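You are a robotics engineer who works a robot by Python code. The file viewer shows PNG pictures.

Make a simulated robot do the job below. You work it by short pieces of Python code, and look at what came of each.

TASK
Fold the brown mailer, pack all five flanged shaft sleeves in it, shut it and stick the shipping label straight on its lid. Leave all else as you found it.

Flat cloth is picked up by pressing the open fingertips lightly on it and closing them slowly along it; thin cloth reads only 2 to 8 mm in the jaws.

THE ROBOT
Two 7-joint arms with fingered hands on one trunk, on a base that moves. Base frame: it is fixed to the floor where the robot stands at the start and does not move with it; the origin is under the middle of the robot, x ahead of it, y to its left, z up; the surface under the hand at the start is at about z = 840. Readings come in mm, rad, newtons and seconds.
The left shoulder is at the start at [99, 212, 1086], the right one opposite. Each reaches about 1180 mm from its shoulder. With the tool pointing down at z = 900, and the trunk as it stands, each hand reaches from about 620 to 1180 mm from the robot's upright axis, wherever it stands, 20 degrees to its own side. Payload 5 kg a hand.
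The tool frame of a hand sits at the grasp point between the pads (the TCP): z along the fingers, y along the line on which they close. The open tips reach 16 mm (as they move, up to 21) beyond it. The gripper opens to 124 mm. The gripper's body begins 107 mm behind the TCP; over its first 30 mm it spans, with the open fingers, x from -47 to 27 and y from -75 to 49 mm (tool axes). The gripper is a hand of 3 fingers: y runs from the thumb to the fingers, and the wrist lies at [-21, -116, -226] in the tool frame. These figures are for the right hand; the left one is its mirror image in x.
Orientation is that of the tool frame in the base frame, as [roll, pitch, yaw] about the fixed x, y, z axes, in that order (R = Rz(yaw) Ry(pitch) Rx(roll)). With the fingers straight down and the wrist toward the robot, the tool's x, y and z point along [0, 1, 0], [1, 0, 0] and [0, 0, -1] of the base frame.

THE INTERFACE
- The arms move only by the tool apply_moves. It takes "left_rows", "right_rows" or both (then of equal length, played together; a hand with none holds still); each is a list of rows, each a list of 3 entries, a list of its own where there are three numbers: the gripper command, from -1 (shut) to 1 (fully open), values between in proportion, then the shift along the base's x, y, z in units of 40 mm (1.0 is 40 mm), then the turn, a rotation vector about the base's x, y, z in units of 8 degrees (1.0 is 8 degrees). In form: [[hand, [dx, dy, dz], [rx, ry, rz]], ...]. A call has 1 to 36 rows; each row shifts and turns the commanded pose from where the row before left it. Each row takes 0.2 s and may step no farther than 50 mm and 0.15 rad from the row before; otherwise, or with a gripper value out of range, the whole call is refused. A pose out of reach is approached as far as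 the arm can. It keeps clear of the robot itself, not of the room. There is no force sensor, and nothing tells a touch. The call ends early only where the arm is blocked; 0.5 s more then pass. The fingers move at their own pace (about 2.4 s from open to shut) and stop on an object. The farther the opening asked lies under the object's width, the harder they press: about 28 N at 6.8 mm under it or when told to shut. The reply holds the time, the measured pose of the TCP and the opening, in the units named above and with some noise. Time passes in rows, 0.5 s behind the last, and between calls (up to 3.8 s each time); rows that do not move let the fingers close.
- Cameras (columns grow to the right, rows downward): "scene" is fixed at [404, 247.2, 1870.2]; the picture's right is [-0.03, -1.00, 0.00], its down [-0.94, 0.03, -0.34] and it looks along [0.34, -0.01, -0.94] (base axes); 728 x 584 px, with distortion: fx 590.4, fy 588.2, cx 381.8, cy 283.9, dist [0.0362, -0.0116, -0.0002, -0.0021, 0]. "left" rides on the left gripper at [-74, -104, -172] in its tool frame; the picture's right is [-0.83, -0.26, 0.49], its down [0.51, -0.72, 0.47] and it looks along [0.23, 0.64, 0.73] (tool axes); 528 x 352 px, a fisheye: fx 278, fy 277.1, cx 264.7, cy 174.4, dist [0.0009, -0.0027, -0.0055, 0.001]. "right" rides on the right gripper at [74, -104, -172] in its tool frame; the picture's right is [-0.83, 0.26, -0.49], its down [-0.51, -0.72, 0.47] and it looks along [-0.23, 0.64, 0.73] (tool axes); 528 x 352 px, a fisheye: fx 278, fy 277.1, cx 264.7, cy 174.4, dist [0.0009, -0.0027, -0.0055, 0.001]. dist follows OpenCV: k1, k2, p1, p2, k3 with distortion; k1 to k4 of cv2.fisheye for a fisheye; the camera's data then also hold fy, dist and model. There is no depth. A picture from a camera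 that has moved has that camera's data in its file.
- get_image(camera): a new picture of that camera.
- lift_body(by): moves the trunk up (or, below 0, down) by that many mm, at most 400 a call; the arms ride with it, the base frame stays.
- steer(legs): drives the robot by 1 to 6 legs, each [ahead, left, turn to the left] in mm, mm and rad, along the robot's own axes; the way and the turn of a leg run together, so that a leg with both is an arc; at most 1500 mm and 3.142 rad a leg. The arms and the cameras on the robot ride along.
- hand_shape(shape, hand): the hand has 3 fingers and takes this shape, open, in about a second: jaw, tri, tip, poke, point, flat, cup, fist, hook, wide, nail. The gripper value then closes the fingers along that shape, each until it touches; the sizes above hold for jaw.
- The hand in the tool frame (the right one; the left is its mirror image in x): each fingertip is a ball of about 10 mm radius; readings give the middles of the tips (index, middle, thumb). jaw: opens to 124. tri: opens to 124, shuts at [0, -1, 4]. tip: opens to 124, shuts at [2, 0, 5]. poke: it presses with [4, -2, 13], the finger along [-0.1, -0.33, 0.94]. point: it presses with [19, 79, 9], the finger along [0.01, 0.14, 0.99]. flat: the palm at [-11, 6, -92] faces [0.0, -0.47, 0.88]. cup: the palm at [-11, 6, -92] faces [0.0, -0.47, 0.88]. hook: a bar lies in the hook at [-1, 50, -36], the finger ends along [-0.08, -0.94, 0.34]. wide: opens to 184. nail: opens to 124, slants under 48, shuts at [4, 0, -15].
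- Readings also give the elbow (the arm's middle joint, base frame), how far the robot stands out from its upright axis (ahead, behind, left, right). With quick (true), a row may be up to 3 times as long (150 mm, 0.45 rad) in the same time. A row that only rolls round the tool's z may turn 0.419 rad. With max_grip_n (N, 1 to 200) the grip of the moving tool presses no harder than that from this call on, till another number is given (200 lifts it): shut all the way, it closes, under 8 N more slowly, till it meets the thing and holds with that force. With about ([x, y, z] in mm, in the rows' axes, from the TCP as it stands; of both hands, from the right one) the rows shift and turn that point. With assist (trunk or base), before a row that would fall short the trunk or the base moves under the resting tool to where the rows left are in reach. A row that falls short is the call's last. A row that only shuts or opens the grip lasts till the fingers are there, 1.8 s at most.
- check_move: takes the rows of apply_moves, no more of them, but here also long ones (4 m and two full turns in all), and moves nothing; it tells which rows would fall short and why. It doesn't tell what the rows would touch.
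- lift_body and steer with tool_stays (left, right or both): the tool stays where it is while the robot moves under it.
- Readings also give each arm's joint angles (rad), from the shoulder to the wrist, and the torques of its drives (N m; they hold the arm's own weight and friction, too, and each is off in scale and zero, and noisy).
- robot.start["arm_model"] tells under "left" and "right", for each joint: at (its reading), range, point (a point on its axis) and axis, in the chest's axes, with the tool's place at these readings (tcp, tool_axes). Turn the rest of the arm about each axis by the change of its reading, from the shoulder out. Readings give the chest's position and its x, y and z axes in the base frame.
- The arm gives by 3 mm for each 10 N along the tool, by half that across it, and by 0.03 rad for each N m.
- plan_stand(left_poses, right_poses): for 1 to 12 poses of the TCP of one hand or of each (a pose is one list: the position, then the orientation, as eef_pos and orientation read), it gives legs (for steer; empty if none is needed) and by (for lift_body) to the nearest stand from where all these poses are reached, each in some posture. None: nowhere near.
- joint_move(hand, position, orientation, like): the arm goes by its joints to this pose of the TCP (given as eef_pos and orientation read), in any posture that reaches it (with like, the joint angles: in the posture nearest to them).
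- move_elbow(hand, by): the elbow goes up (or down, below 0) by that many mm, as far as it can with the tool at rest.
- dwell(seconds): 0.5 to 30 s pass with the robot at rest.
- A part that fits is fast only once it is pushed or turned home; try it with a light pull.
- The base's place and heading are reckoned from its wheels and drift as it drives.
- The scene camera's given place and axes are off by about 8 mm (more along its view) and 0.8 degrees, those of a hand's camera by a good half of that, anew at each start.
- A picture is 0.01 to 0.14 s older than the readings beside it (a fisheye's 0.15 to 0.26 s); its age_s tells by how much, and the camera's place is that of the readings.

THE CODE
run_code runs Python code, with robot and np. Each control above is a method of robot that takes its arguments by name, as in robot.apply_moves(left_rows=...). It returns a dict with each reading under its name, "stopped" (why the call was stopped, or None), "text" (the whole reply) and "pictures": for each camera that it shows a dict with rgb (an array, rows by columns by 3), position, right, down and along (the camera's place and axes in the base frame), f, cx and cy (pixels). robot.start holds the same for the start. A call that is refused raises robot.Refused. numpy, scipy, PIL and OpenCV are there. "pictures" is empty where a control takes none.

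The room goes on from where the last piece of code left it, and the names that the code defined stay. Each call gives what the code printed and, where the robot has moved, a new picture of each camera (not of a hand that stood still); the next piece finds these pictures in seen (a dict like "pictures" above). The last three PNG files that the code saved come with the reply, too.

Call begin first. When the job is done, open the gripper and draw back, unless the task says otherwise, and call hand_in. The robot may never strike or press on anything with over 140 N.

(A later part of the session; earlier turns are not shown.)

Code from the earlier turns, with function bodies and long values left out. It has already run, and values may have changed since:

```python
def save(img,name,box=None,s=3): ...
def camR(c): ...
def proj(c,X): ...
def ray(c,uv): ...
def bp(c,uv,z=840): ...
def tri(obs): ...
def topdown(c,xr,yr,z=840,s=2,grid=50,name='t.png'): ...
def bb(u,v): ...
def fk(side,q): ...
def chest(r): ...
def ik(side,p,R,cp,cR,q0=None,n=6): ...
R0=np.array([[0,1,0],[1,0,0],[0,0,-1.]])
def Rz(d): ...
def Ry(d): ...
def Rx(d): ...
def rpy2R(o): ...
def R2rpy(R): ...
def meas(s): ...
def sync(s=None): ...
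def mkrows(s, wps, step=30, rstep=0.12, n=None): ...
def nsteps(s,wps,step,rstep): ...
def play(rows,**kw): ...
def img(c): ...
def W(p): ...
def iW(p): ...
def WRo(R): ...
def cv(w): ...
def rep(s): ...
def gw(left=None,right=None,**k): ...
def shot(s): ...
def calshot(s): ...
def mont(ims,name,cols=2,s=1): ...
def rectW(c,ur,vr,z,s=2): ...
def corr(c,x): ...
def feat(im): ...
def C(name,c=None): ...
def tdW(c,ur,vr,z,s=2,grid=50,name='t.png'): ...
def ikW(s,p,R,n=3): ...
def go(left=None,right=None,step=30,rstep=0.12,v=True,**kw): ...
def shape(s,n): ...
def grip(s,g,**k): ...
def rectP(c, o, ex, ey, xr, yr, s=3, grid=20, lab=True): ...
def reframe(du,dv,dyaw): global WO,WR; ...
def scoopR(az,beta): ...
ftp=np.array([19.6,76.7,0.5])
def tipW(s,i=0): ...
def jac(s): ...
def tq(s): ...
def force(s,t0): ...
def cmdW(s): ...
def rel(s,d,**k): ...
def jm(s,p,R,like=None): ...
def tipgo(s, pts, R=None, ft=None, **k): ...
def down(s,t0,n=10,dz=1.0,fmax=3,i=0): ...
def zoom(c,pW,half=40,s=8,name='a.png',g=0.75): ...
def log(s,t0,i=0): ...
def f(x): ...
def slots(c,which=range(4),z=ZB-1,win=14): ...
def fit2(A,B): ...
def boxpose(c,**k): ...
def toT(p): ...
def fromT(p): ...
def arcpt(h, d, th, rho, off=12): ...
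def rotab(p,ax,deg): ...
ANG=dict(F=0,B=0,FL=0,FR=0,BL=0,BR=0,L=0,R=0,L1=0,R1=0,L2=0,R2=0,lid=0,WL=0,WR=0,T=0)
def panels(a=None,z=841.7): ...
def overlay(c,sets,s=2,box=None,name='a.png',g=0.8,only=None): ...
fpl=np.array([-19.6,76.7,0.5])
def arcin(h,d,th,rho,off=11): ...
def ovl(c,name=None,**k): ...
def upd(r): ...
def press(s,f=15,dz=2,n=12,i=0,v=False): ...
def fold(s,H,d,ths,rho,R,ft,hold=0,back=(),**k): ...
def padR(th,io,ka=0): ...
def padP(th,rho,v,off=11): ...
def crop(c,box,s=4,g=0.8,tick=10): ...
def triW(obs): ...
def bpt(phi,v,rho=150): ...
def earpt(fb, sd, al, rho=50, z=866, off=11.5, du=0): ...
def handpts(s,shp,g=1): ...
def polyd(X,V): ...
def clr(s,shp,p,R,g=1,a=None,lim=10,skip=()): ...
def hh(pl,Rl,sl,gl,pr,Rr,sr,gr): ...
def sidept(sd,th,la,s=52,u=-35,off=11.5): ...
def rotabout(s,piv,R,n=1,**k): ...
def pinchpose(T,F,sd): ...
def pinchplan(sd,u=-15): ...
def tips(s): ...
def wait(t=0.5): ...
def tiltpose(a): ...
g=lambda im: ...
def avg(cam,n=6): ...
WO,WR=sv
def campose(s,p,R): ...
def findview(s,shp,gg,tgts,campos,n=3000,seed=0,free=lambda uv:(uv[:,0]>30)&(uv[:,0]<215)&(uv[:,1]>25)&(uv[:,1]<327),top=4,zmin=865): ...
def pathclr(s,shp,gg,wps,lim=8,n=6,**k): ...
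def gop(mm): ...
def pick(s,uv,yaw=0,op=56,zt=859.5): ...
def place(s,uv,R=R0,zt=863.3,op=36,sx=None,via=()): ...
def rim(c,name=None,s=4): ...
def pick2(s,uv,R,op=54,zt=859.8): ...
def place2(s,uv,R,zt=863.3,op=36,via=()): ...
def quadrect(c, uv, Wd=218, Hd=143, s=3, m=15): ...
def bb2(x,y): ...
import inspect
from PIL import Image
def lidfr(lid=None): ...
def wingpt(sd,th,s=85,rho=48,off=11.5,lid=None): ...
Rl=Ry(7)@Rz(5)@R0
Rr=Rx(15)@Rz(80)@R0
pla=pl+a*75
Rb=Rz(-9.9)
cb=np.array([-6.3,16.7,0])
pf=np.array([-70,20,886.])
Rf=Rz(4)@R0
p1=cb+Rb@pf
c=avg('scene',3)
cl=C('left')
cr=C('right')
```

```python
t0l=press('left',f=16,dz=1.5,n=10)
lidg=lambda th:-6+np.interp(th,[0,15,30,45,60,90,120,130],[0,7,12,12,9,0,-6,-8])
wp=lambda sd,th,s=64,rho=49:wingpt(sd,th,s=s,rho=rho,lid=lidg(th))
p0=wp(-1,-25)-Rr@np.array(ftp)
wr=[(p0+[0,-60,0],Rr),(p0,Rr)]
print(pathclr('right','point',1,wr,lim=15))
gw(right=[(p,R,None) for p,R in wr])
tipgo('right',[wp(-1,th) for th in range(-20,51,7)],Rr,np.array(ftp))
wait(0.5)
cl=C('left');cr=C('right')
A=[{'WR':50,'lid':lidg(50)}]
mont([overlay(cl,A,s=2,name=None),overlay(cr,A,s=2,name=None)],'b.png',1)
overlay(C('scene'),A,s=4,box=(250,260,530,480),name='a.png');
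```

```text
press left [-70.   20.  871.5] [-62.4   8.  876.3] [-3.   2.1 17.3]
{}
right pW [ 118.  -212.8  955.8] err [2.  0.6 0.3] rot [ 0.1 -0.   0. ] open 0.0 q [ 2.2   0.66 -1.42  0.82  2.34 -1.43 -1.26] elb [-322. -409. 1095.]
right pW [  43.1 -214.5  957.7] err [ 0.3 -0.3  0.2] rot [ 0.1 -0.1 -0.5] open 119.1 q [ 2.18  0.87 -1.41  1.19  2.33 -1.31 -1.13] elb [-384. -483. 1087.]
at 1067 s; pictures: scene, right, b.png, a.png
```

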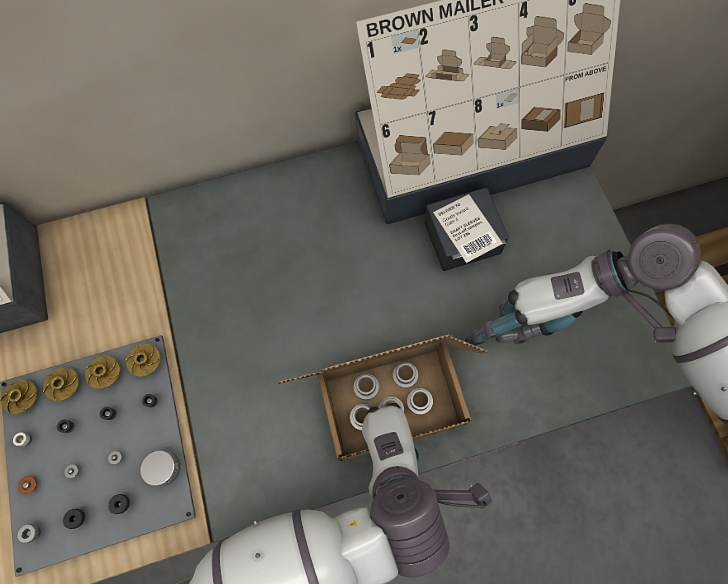

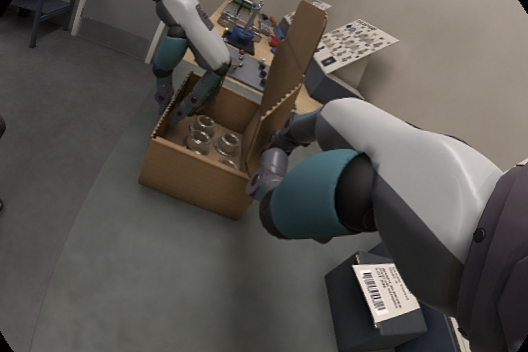

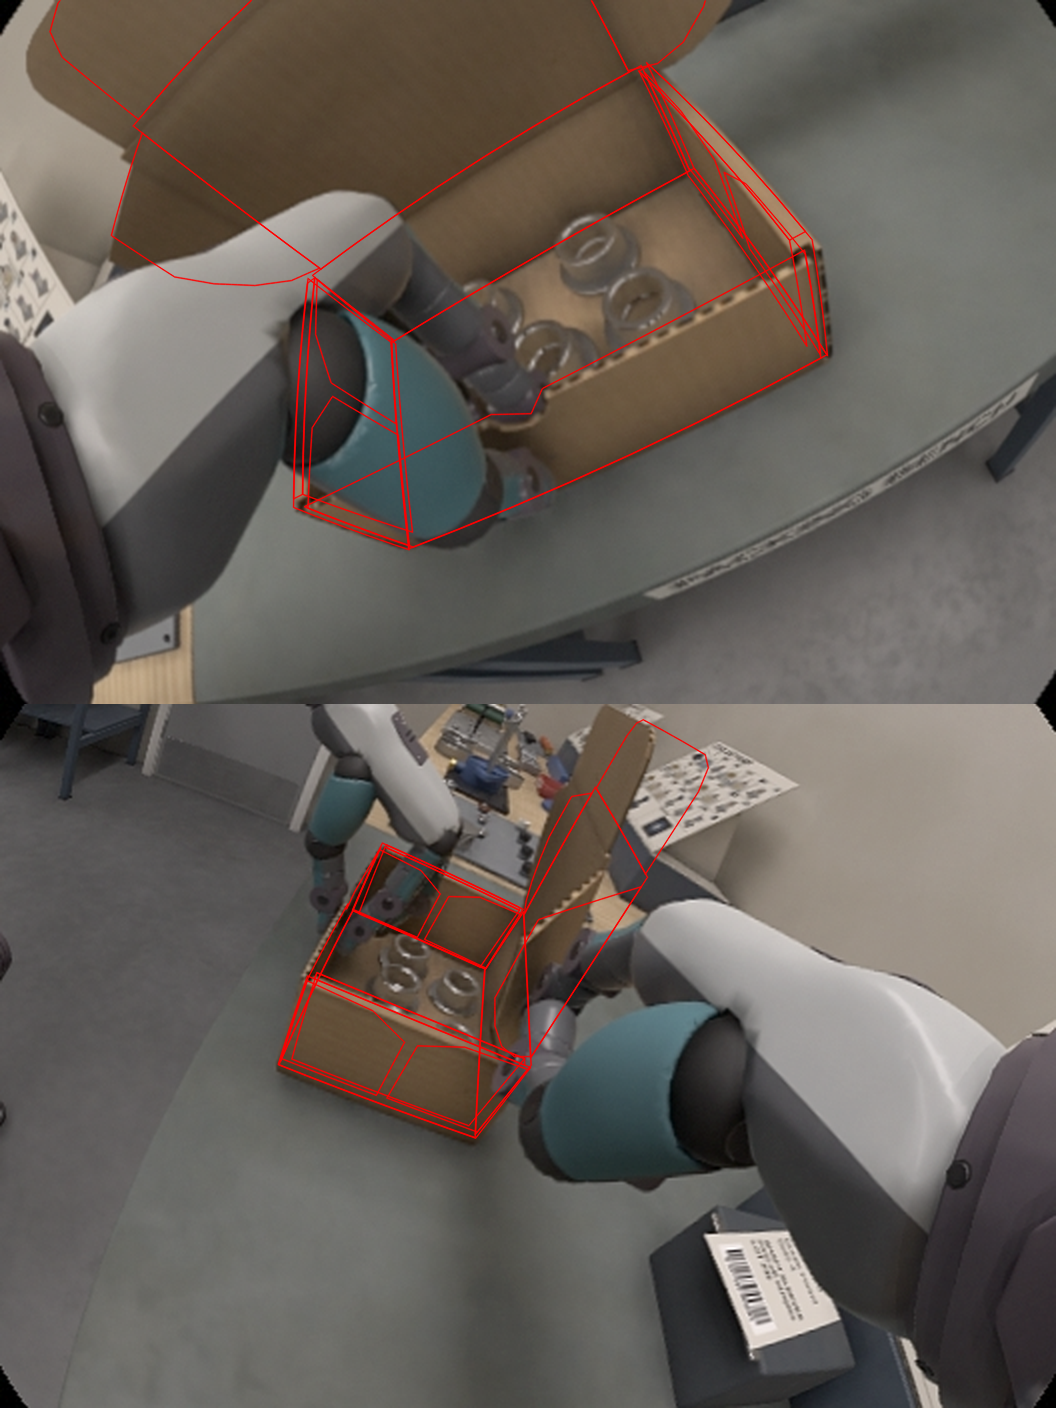

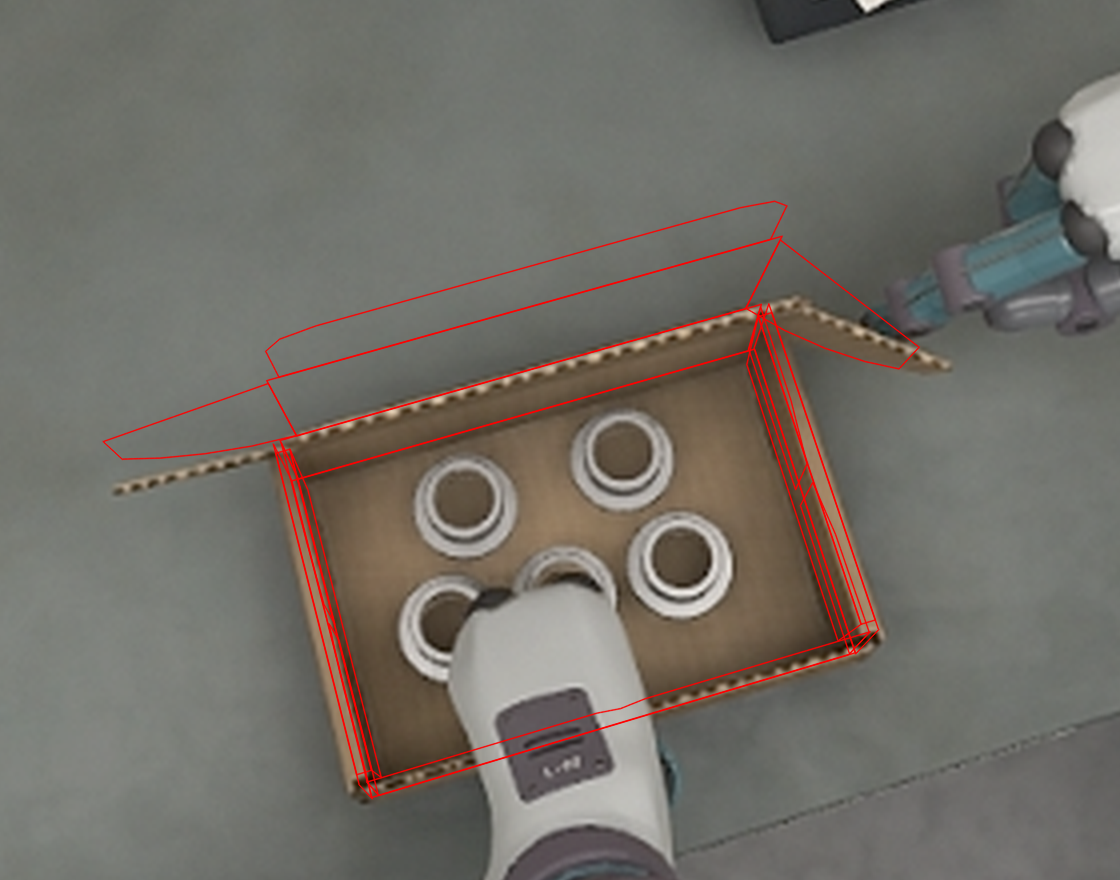

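```python
lidg=lambda th:np.interp(th,[0,15,30,45,60,75,90,105,120,130],[-6,4,11,13,11,7,1,-4,-8,-10])
tipgo('right',[wp(-1,th) for th in range(50,91,5)],Rr,np.array(ftp))
wait(0.5)
cl=C('left');cr=C('right')
A=[{'WR':90,'lid':lidg(90)}]
overlay(cr,A,s=2,name='b.png')
overlay(C('scene'),A,s=4,box=(250,260,530,480),name='a.png');
```

```text
right pW [  29.5 -185.1  958.3] err [ 1.3  0.3 -1.4] rot [ 0.2 -0.1 -0.2] open 119.1 q [ 2.19  0.88 -1.43  1.28  2.33 -1.26 -1.08] elb [-391. -488. 1090.]
at 1069 s; pictures: scene, right, b.png, a.png
```

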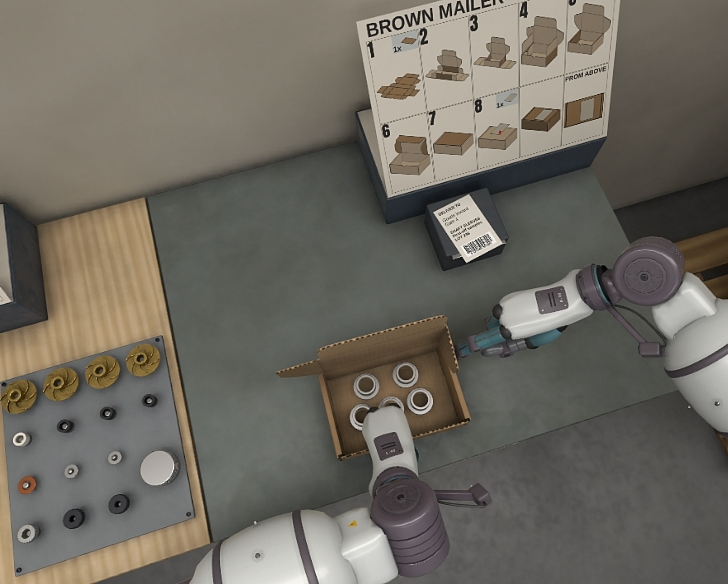

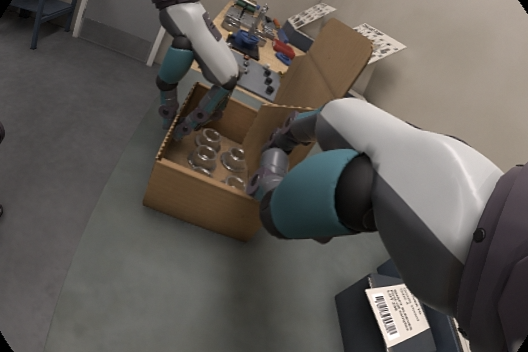

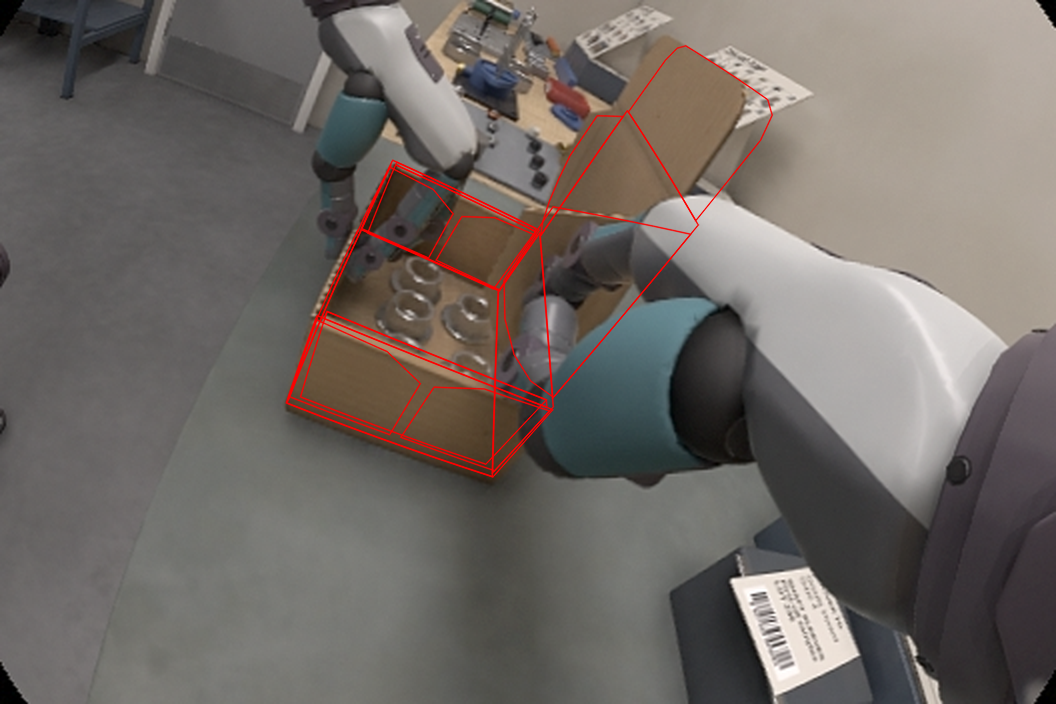

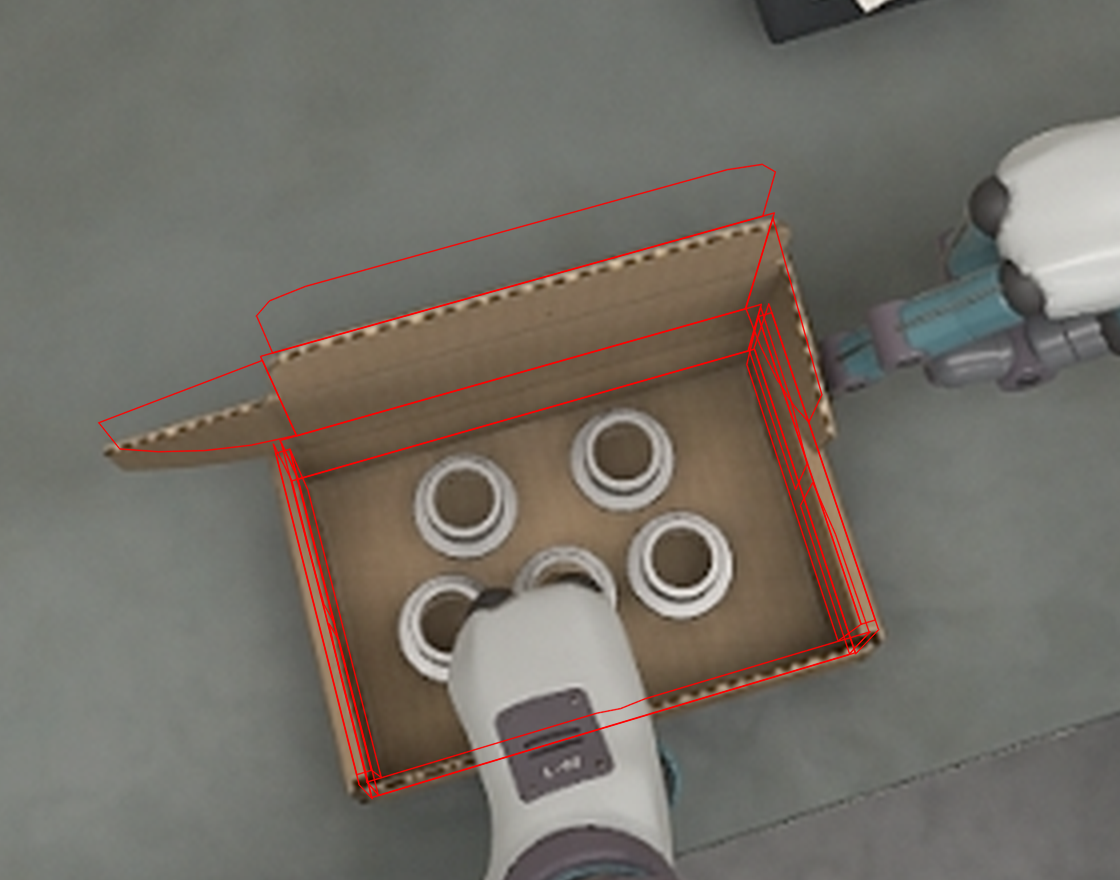

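```python
lidg=lambda th:np.interp(th,[0,15,30,45,60,75,90,105,120,130],[-6,4,11,13,11,8,4,0,-3,-5])
tipgo('right',[wp(-1,th) for th in range(95,123,3)],Rr,np.array(ftp))
wait(4)
A=[{'WR':122,'lid':lidg(122)}]
i1=overlay(C('scene'),A,s=4,box=(250,260,530,480),name=None)
wait(5)
tipgo('right',[wp(-1,th) for th in range(116,70,-8)],Rr,np.array(ftp));rel('right',[0,-20,0])
wait(1)
A=[{'WR':95,'lid':0}]
i2=overlay(C('scene'),A,s=4,box=(250,260,530,480),name=None)
mont([i1,i2],'a.png',1)
```

```text
right pW [  33.5 -158.5  962.2] err [-1.2 -0.8 -1. ] rot [ 0.  -0.1  0.1] open 0.0 q [ 2.19  0.85 -1.42  1.29  2.31 -1.24 -1.04] elb [-376. -478. 1089.]
right pW [  25.1 -195.4  953.6] err [-0.2  1.5 -0.5] rot [ 0.  -0.1 -0. ] open 119.3 q [ 2.17  0.9  -1.41  1.28  2.33 -1.27 -1.09] elb [-394. -491. 1083.]
right pW [  26.2 -216.2  954.5] err [0.9 0.7 0.4] rot [ 0.1 -0.1 -0. ] open 119.3 q [ 2.17  0.91 -1.42  1.26  2.34 -1.3  -1.12] elb [-401. -494. 1087.]
at 1084 s; pictures: scene, right, a.png
```

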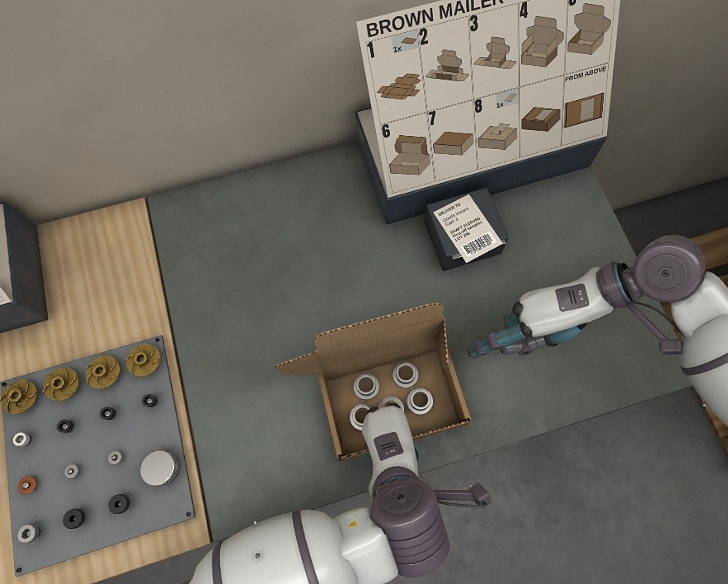

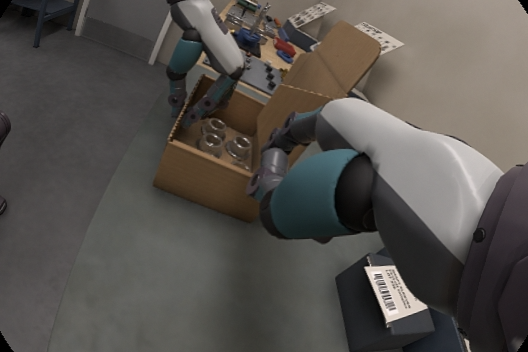

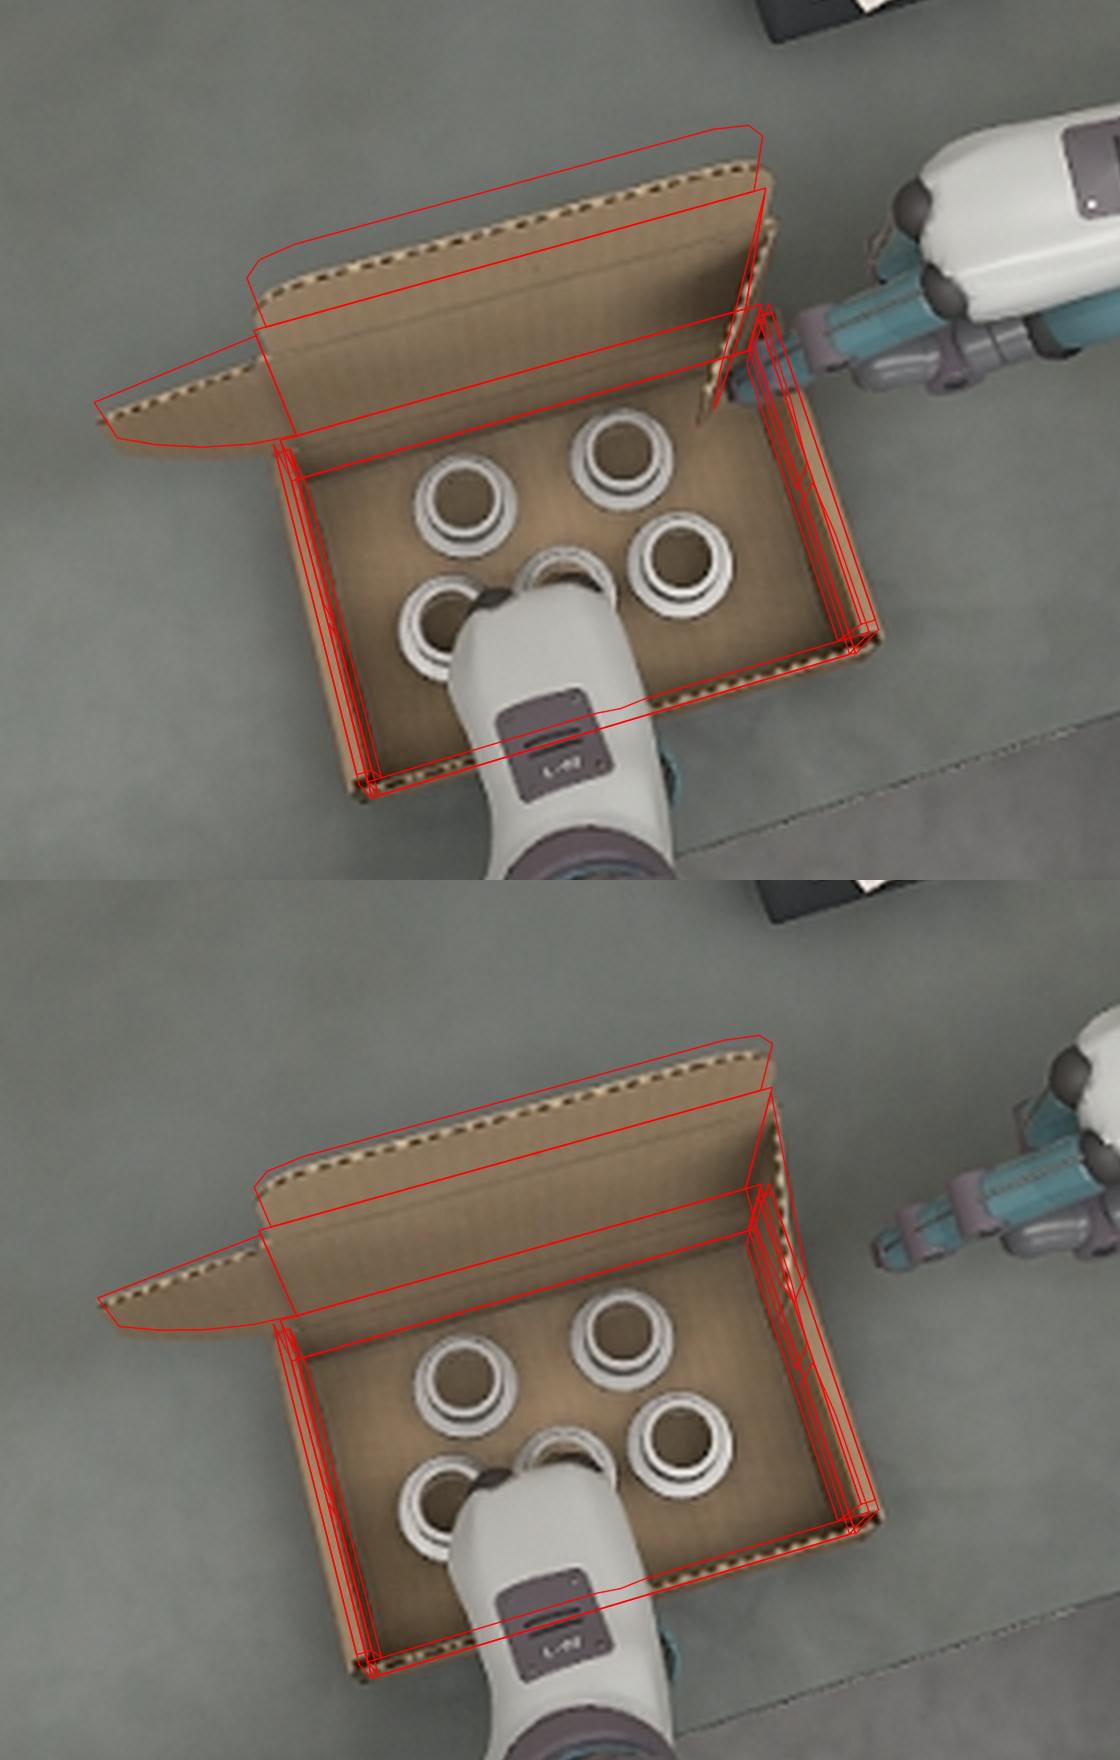

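```python
ANG.update(WR=101,lid=2,T=3)
rel('left',[0,0,11],v=False);grip('left',gop(40));wait(1.0)
rel('left',[0,0,85],v=False)
RlP=Rx(-15)@Rz(-80)@R0
wl=[(np.array([-70,150,1000.]),Rz(-25)@R0),(np.array([10,300,1010.]),Rz(-60)@R0)]
wr=[(np.array([10,-260,1000.]),Rz(60)@R0),(np.array([-50,-220,1000.]),Rz(30)@R0)]
print(pathclr('left','jaw',gop(40),wl,lim=15),pathclr('right','point',1,wr,lim=15))
gw(left=[(p,R,None) for p,R in wl],right=[(p,R,None) for p,R in wr])
shape('left','point');shape('right','jaw');grip('right',gop(40));wait(1)
c=avg('scene',3);overlay(c,[{}],s=4,box=(250,260,530,480),name='a.png')
cl=C('left');cr=C('right')
mont([overlay(cl,[{}],s=2,name=None),overlay(cr,[{}],s=2,name=None)],'b.png',1)
Image.fromarray(rim(c)).save('t.png')
```

```text
{} {}
left pW [  10.2  298.5 1005.7] err [ 0.2 -1.5 -4.3] rot [-0.1  0.2  0. ] open 40.1 q [ 2.28  0.92 -1.36  1.56  1.86 -1.24 -0.39] elb [-385.  645. 1113.]
right pW [ -50.9 -220.2 1000.3] err [-0.9 -0.2  0.3] rot [-0.  -0.1  0.2] open 119.3 q [ 2.54  1.13 -1.68  1.85  1.63 -1.08  0.21] elb [-494. -553. 1156.]
at 1098 s; pictures: scene, right, left, a.png, b.png, t.png
```

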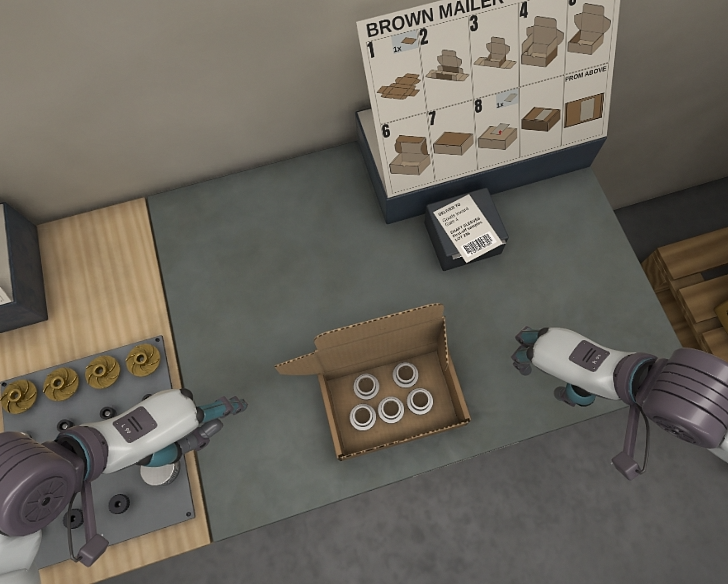

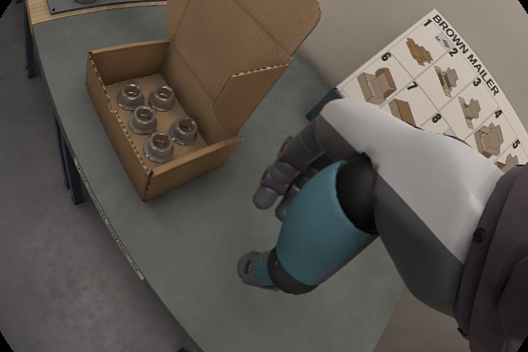

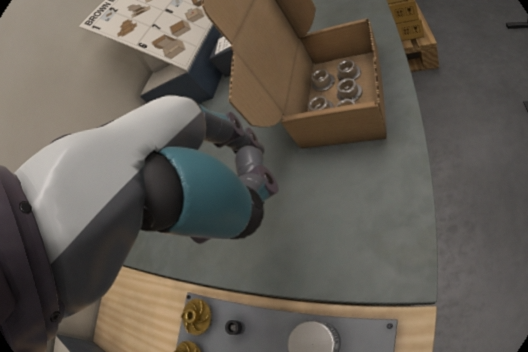

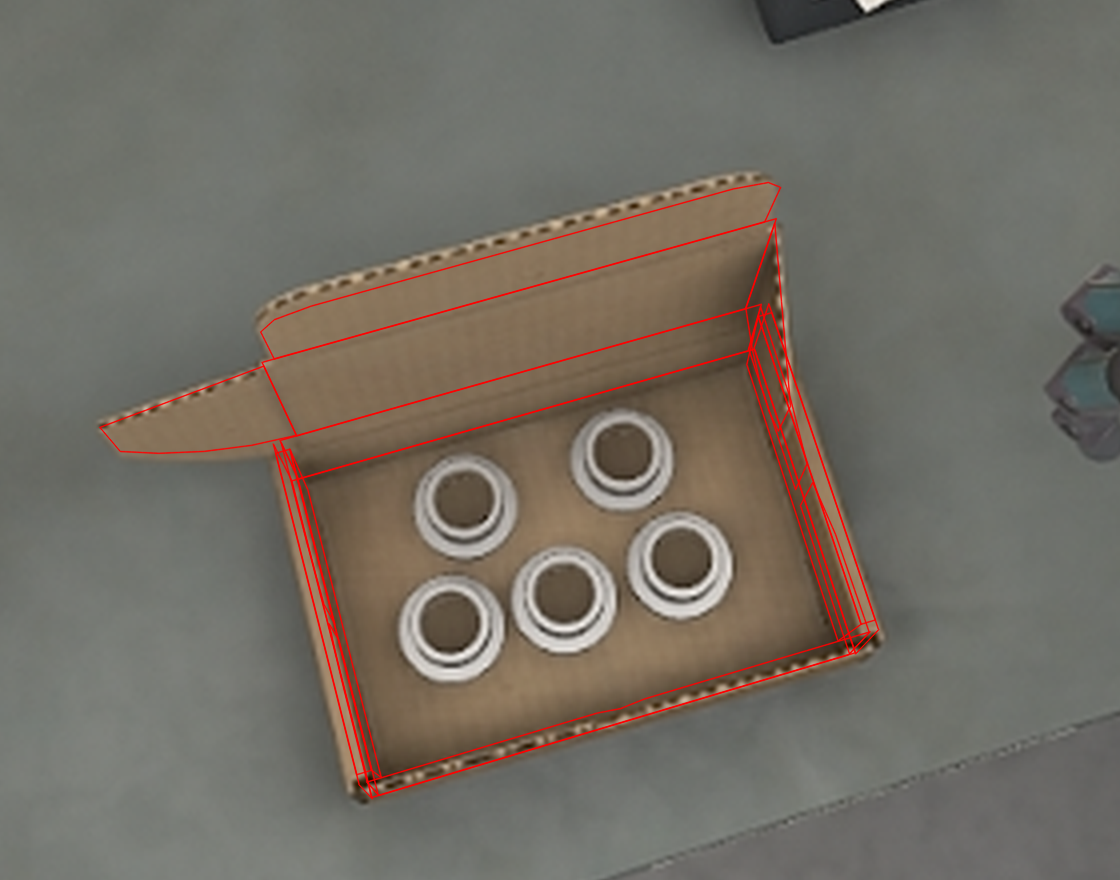

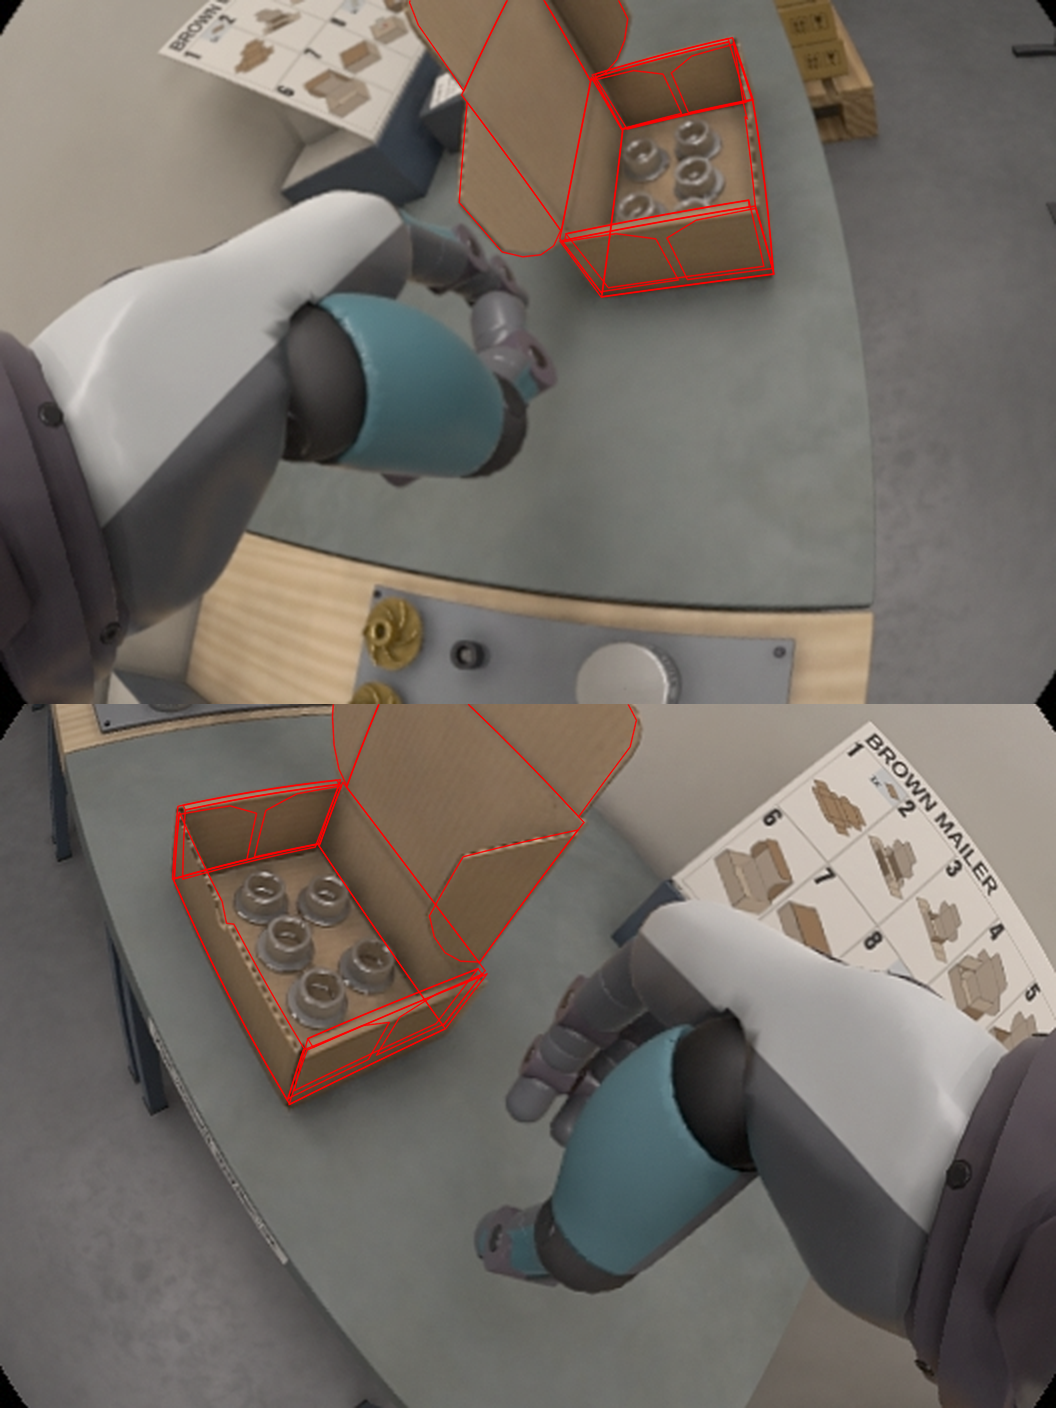

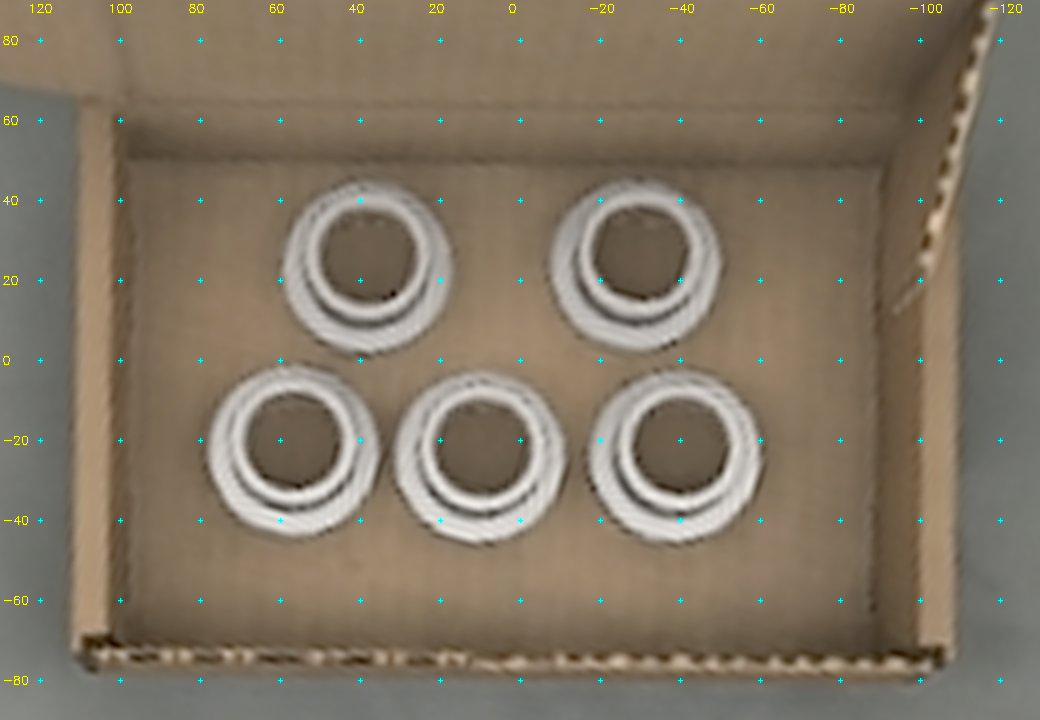

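```python
reframe(-2.5,1,-0.4);ANG.update(B=91.5,lid=-1.5,T=2)
RfR=Rz(-4)@R0;pfr=np.array([-70.5,-20,884.])
wr=[(np.array([-72,-120,1000.]),Rz(10)@R0),(pfr+[0,0,70],RfR),(pfr,RfR)]
print(pathclr('right','jaw',gop(40),wr,lim=15))
gw(right=[(p,R,gop(40)) for p,R in wr])
grip('right',gop(12),max_grip_n=28);wait(0.6);grip('right',-1,max_grip_n=28);wait(1.0);rep('right')
t0r=press('right',f=16,dz=1.5,n=10)
lidg=lambda th:np.interp(th,[-25,0,15,30,45,60,75,90,105,120,130],[-2,-2,6,12,14,12,9,5,2,0,-2])
p0=wp(1,-25)-RlP@np.array(fpl)
wl=[(p0+[0,60,0],RlP),(p0,RlP)]
print(pathclr('left','point',1,wl,lim=15),ikW('left',p0,RlP))
gw(left=[(p,R,None) for p,R in wl])
tipgo('left',[wp(1,th)+[0,0,3] for th in range(-20,91,5)],RlP,np.array(fpl))
wait(0.5)
cl=C('left')
A=[{'WL':90,'lid':lidg(90)}]
overlay(cl,A,s=2,name='b.png')
overlay(C('scene'),A,s=4,box=(250,260,530,480),name='a.png');
```

```text
{'middle-WR': 10}
right pW [-71.1 -18.5 883.3] err [-0.6  1.5 -0.7] rot [0.2 0.1 0.1] open 38.7 q [ 2.45  0.74 -1.83  2.06  1.04 -1.31  1.49] elb [-347. -439. 1176.]
right pW [-70.6 -19.1 883.3] err [-0.1  0.9 -0.7] rot [ 0.1 -0.   0.1] open 0.1 q [ 2.45  0.74 -1.83  2.06  1.04 -1.31  1.49] elb [-345. -440. 1176.]
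press right [-70.5 -20.  874. ] [-60.9 -11.7 878.8] [ 1.7  0.4 17.1]
{} (np.float64(0.0), array([ 2.03,  0.61, -1.1 ,  1.09,  2.03, -1.34, -0.95]), array([[-299.,  527., 1040.],
       [ 107.,  386., 1147.]]))
left pW [107.5 211.1 957.5] err [ 1.7 -2.3 -2. ] rot [ 0.  -0.1  0.2] open 0.0 q [ 2.1   0.63 -1.23  1.09  2.12 -1.29 -0.98] elb [-300.  534. 1058.]
left pW [ 19.1 186.1 953.4] err [ 0.9  0.7 -3.4] rot [ 0.  -0.1  0.3] open 118.9 q [ 2.06  0.78 -1.24  1.46  2.09 -1.14 -0.79] elb [-345.  592. 1046.]
at 1114 s; pictures: scene, right, left, b.png, a.png
```

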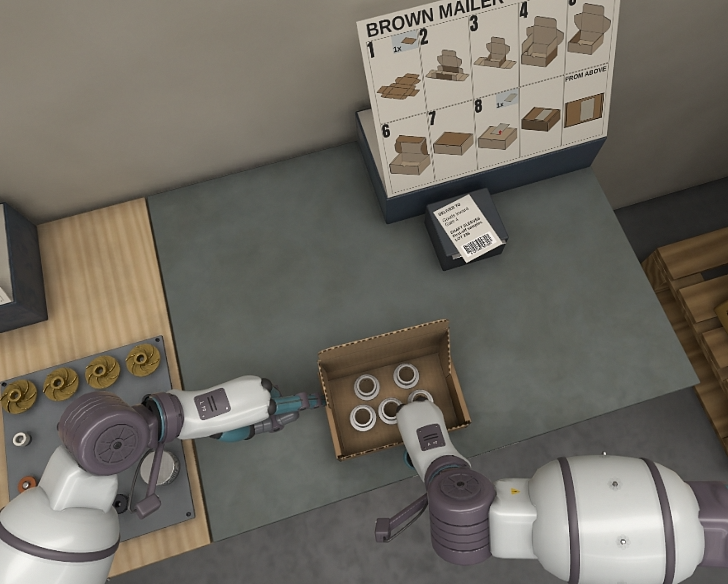

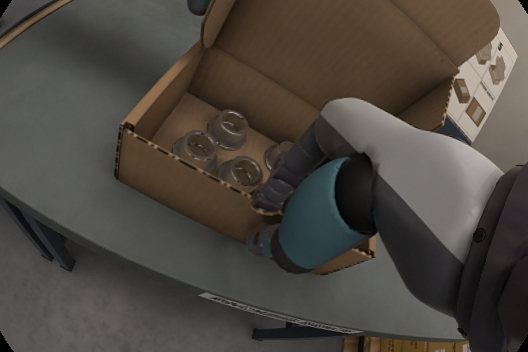

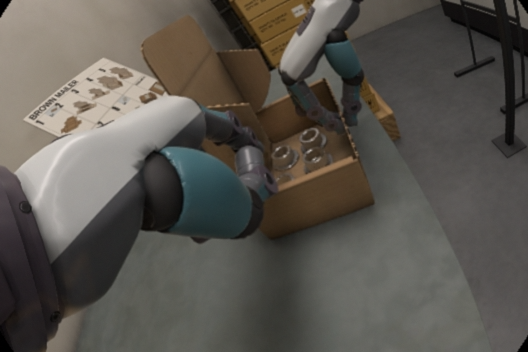

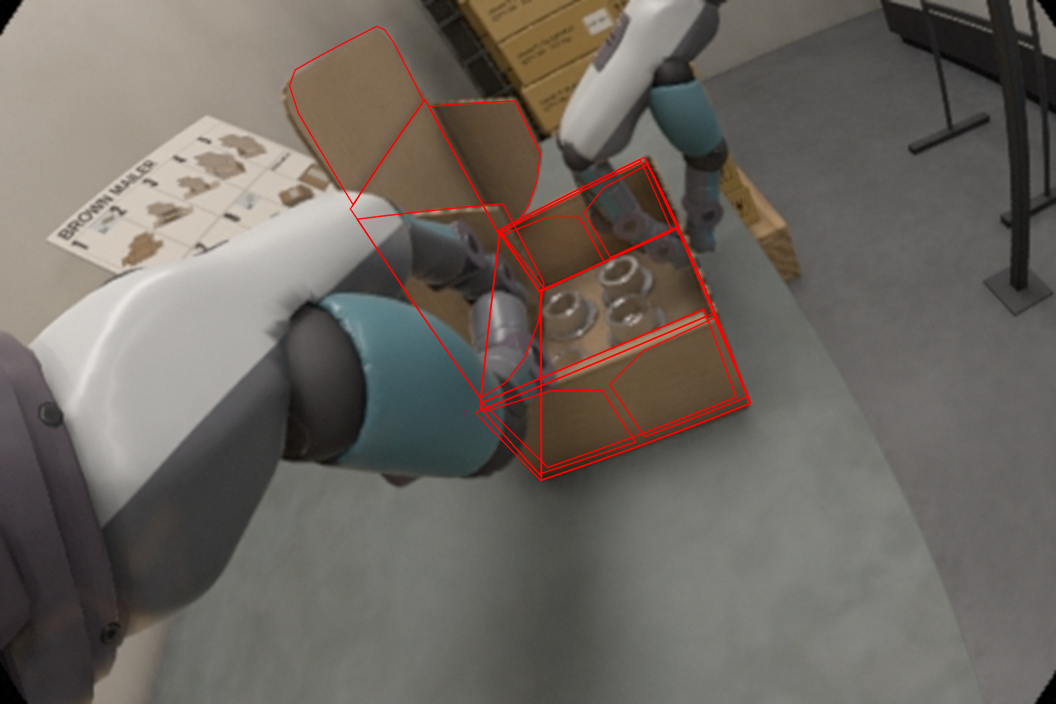

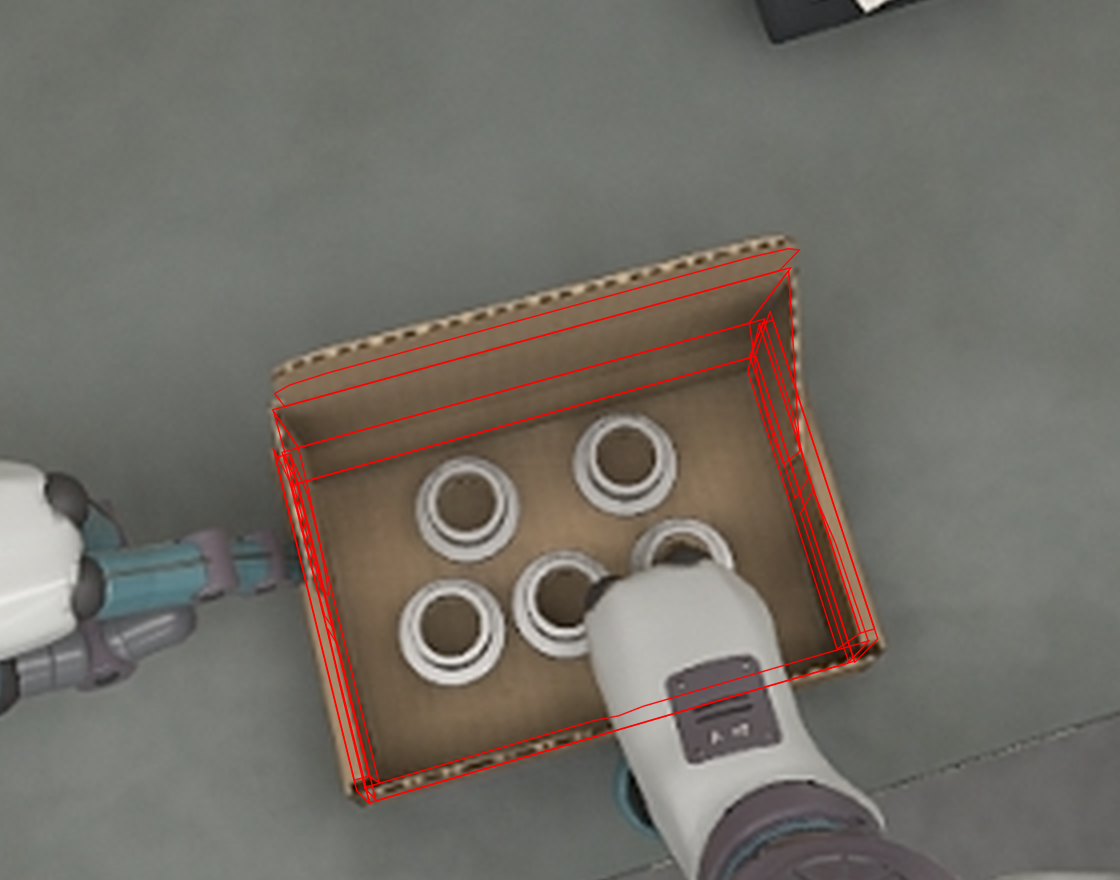

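```python
tipgo('left',[wp(1,th)+[0,0,3] for th in range(95,120,3)],RlP,np.array(fpl))
wait(4)
A=[{'WL':119,'lid':lidg(119)}]
i1=overlay(C('scene'),A,s=4,box=(250,280,530,480),name=None)
wait(4.5)
tipgo('left',[wp(1,th)+[0,0,3] for th in range(114,70,-8)],RlP,np.array(fpl));rel('left',[0,20,0])
wait(1)
A=[{'WL':95,'lid':2}]
i2=overlay(C('scene'),A,s=4,box=(250,280,530,480),name=None)
mont([i1,i2],'a.png',1)
overlay(C('right'),A,s=2,name='b.png');
```

```text
left pW [ 24.5 160.  957.1] err [ 0.7 -0.2 -4.2] rot [ 0.  -0.1  0.2] open 118.9 q [ 2.09  0.74 -1.26  1.45  2.09 -1.13 -0.77] elb [-331.  577. 1053.]
left pW [ 20.2 199.5 950. ] err [ 1.2  1.1 -3.5] rot [-0.  -0.1  0.2] open 118.9 q [ 2.07  0.8  -1.25  1.45  2.12 -1.15 -0.82] elb [-348.  600. 1051.]
left pW [ 19.3 220.3 952.3] err [ 0.3  1.9 -1.2] rot [-0.  -0.1  0.2] open 118.9 q [ 2.06  0.82 -1.24  1.45  2.12 -1.18 -0.84] elb [-355.  609. 1047.]
at 1128 s; pictures: scene, left, a.png, b.png
```

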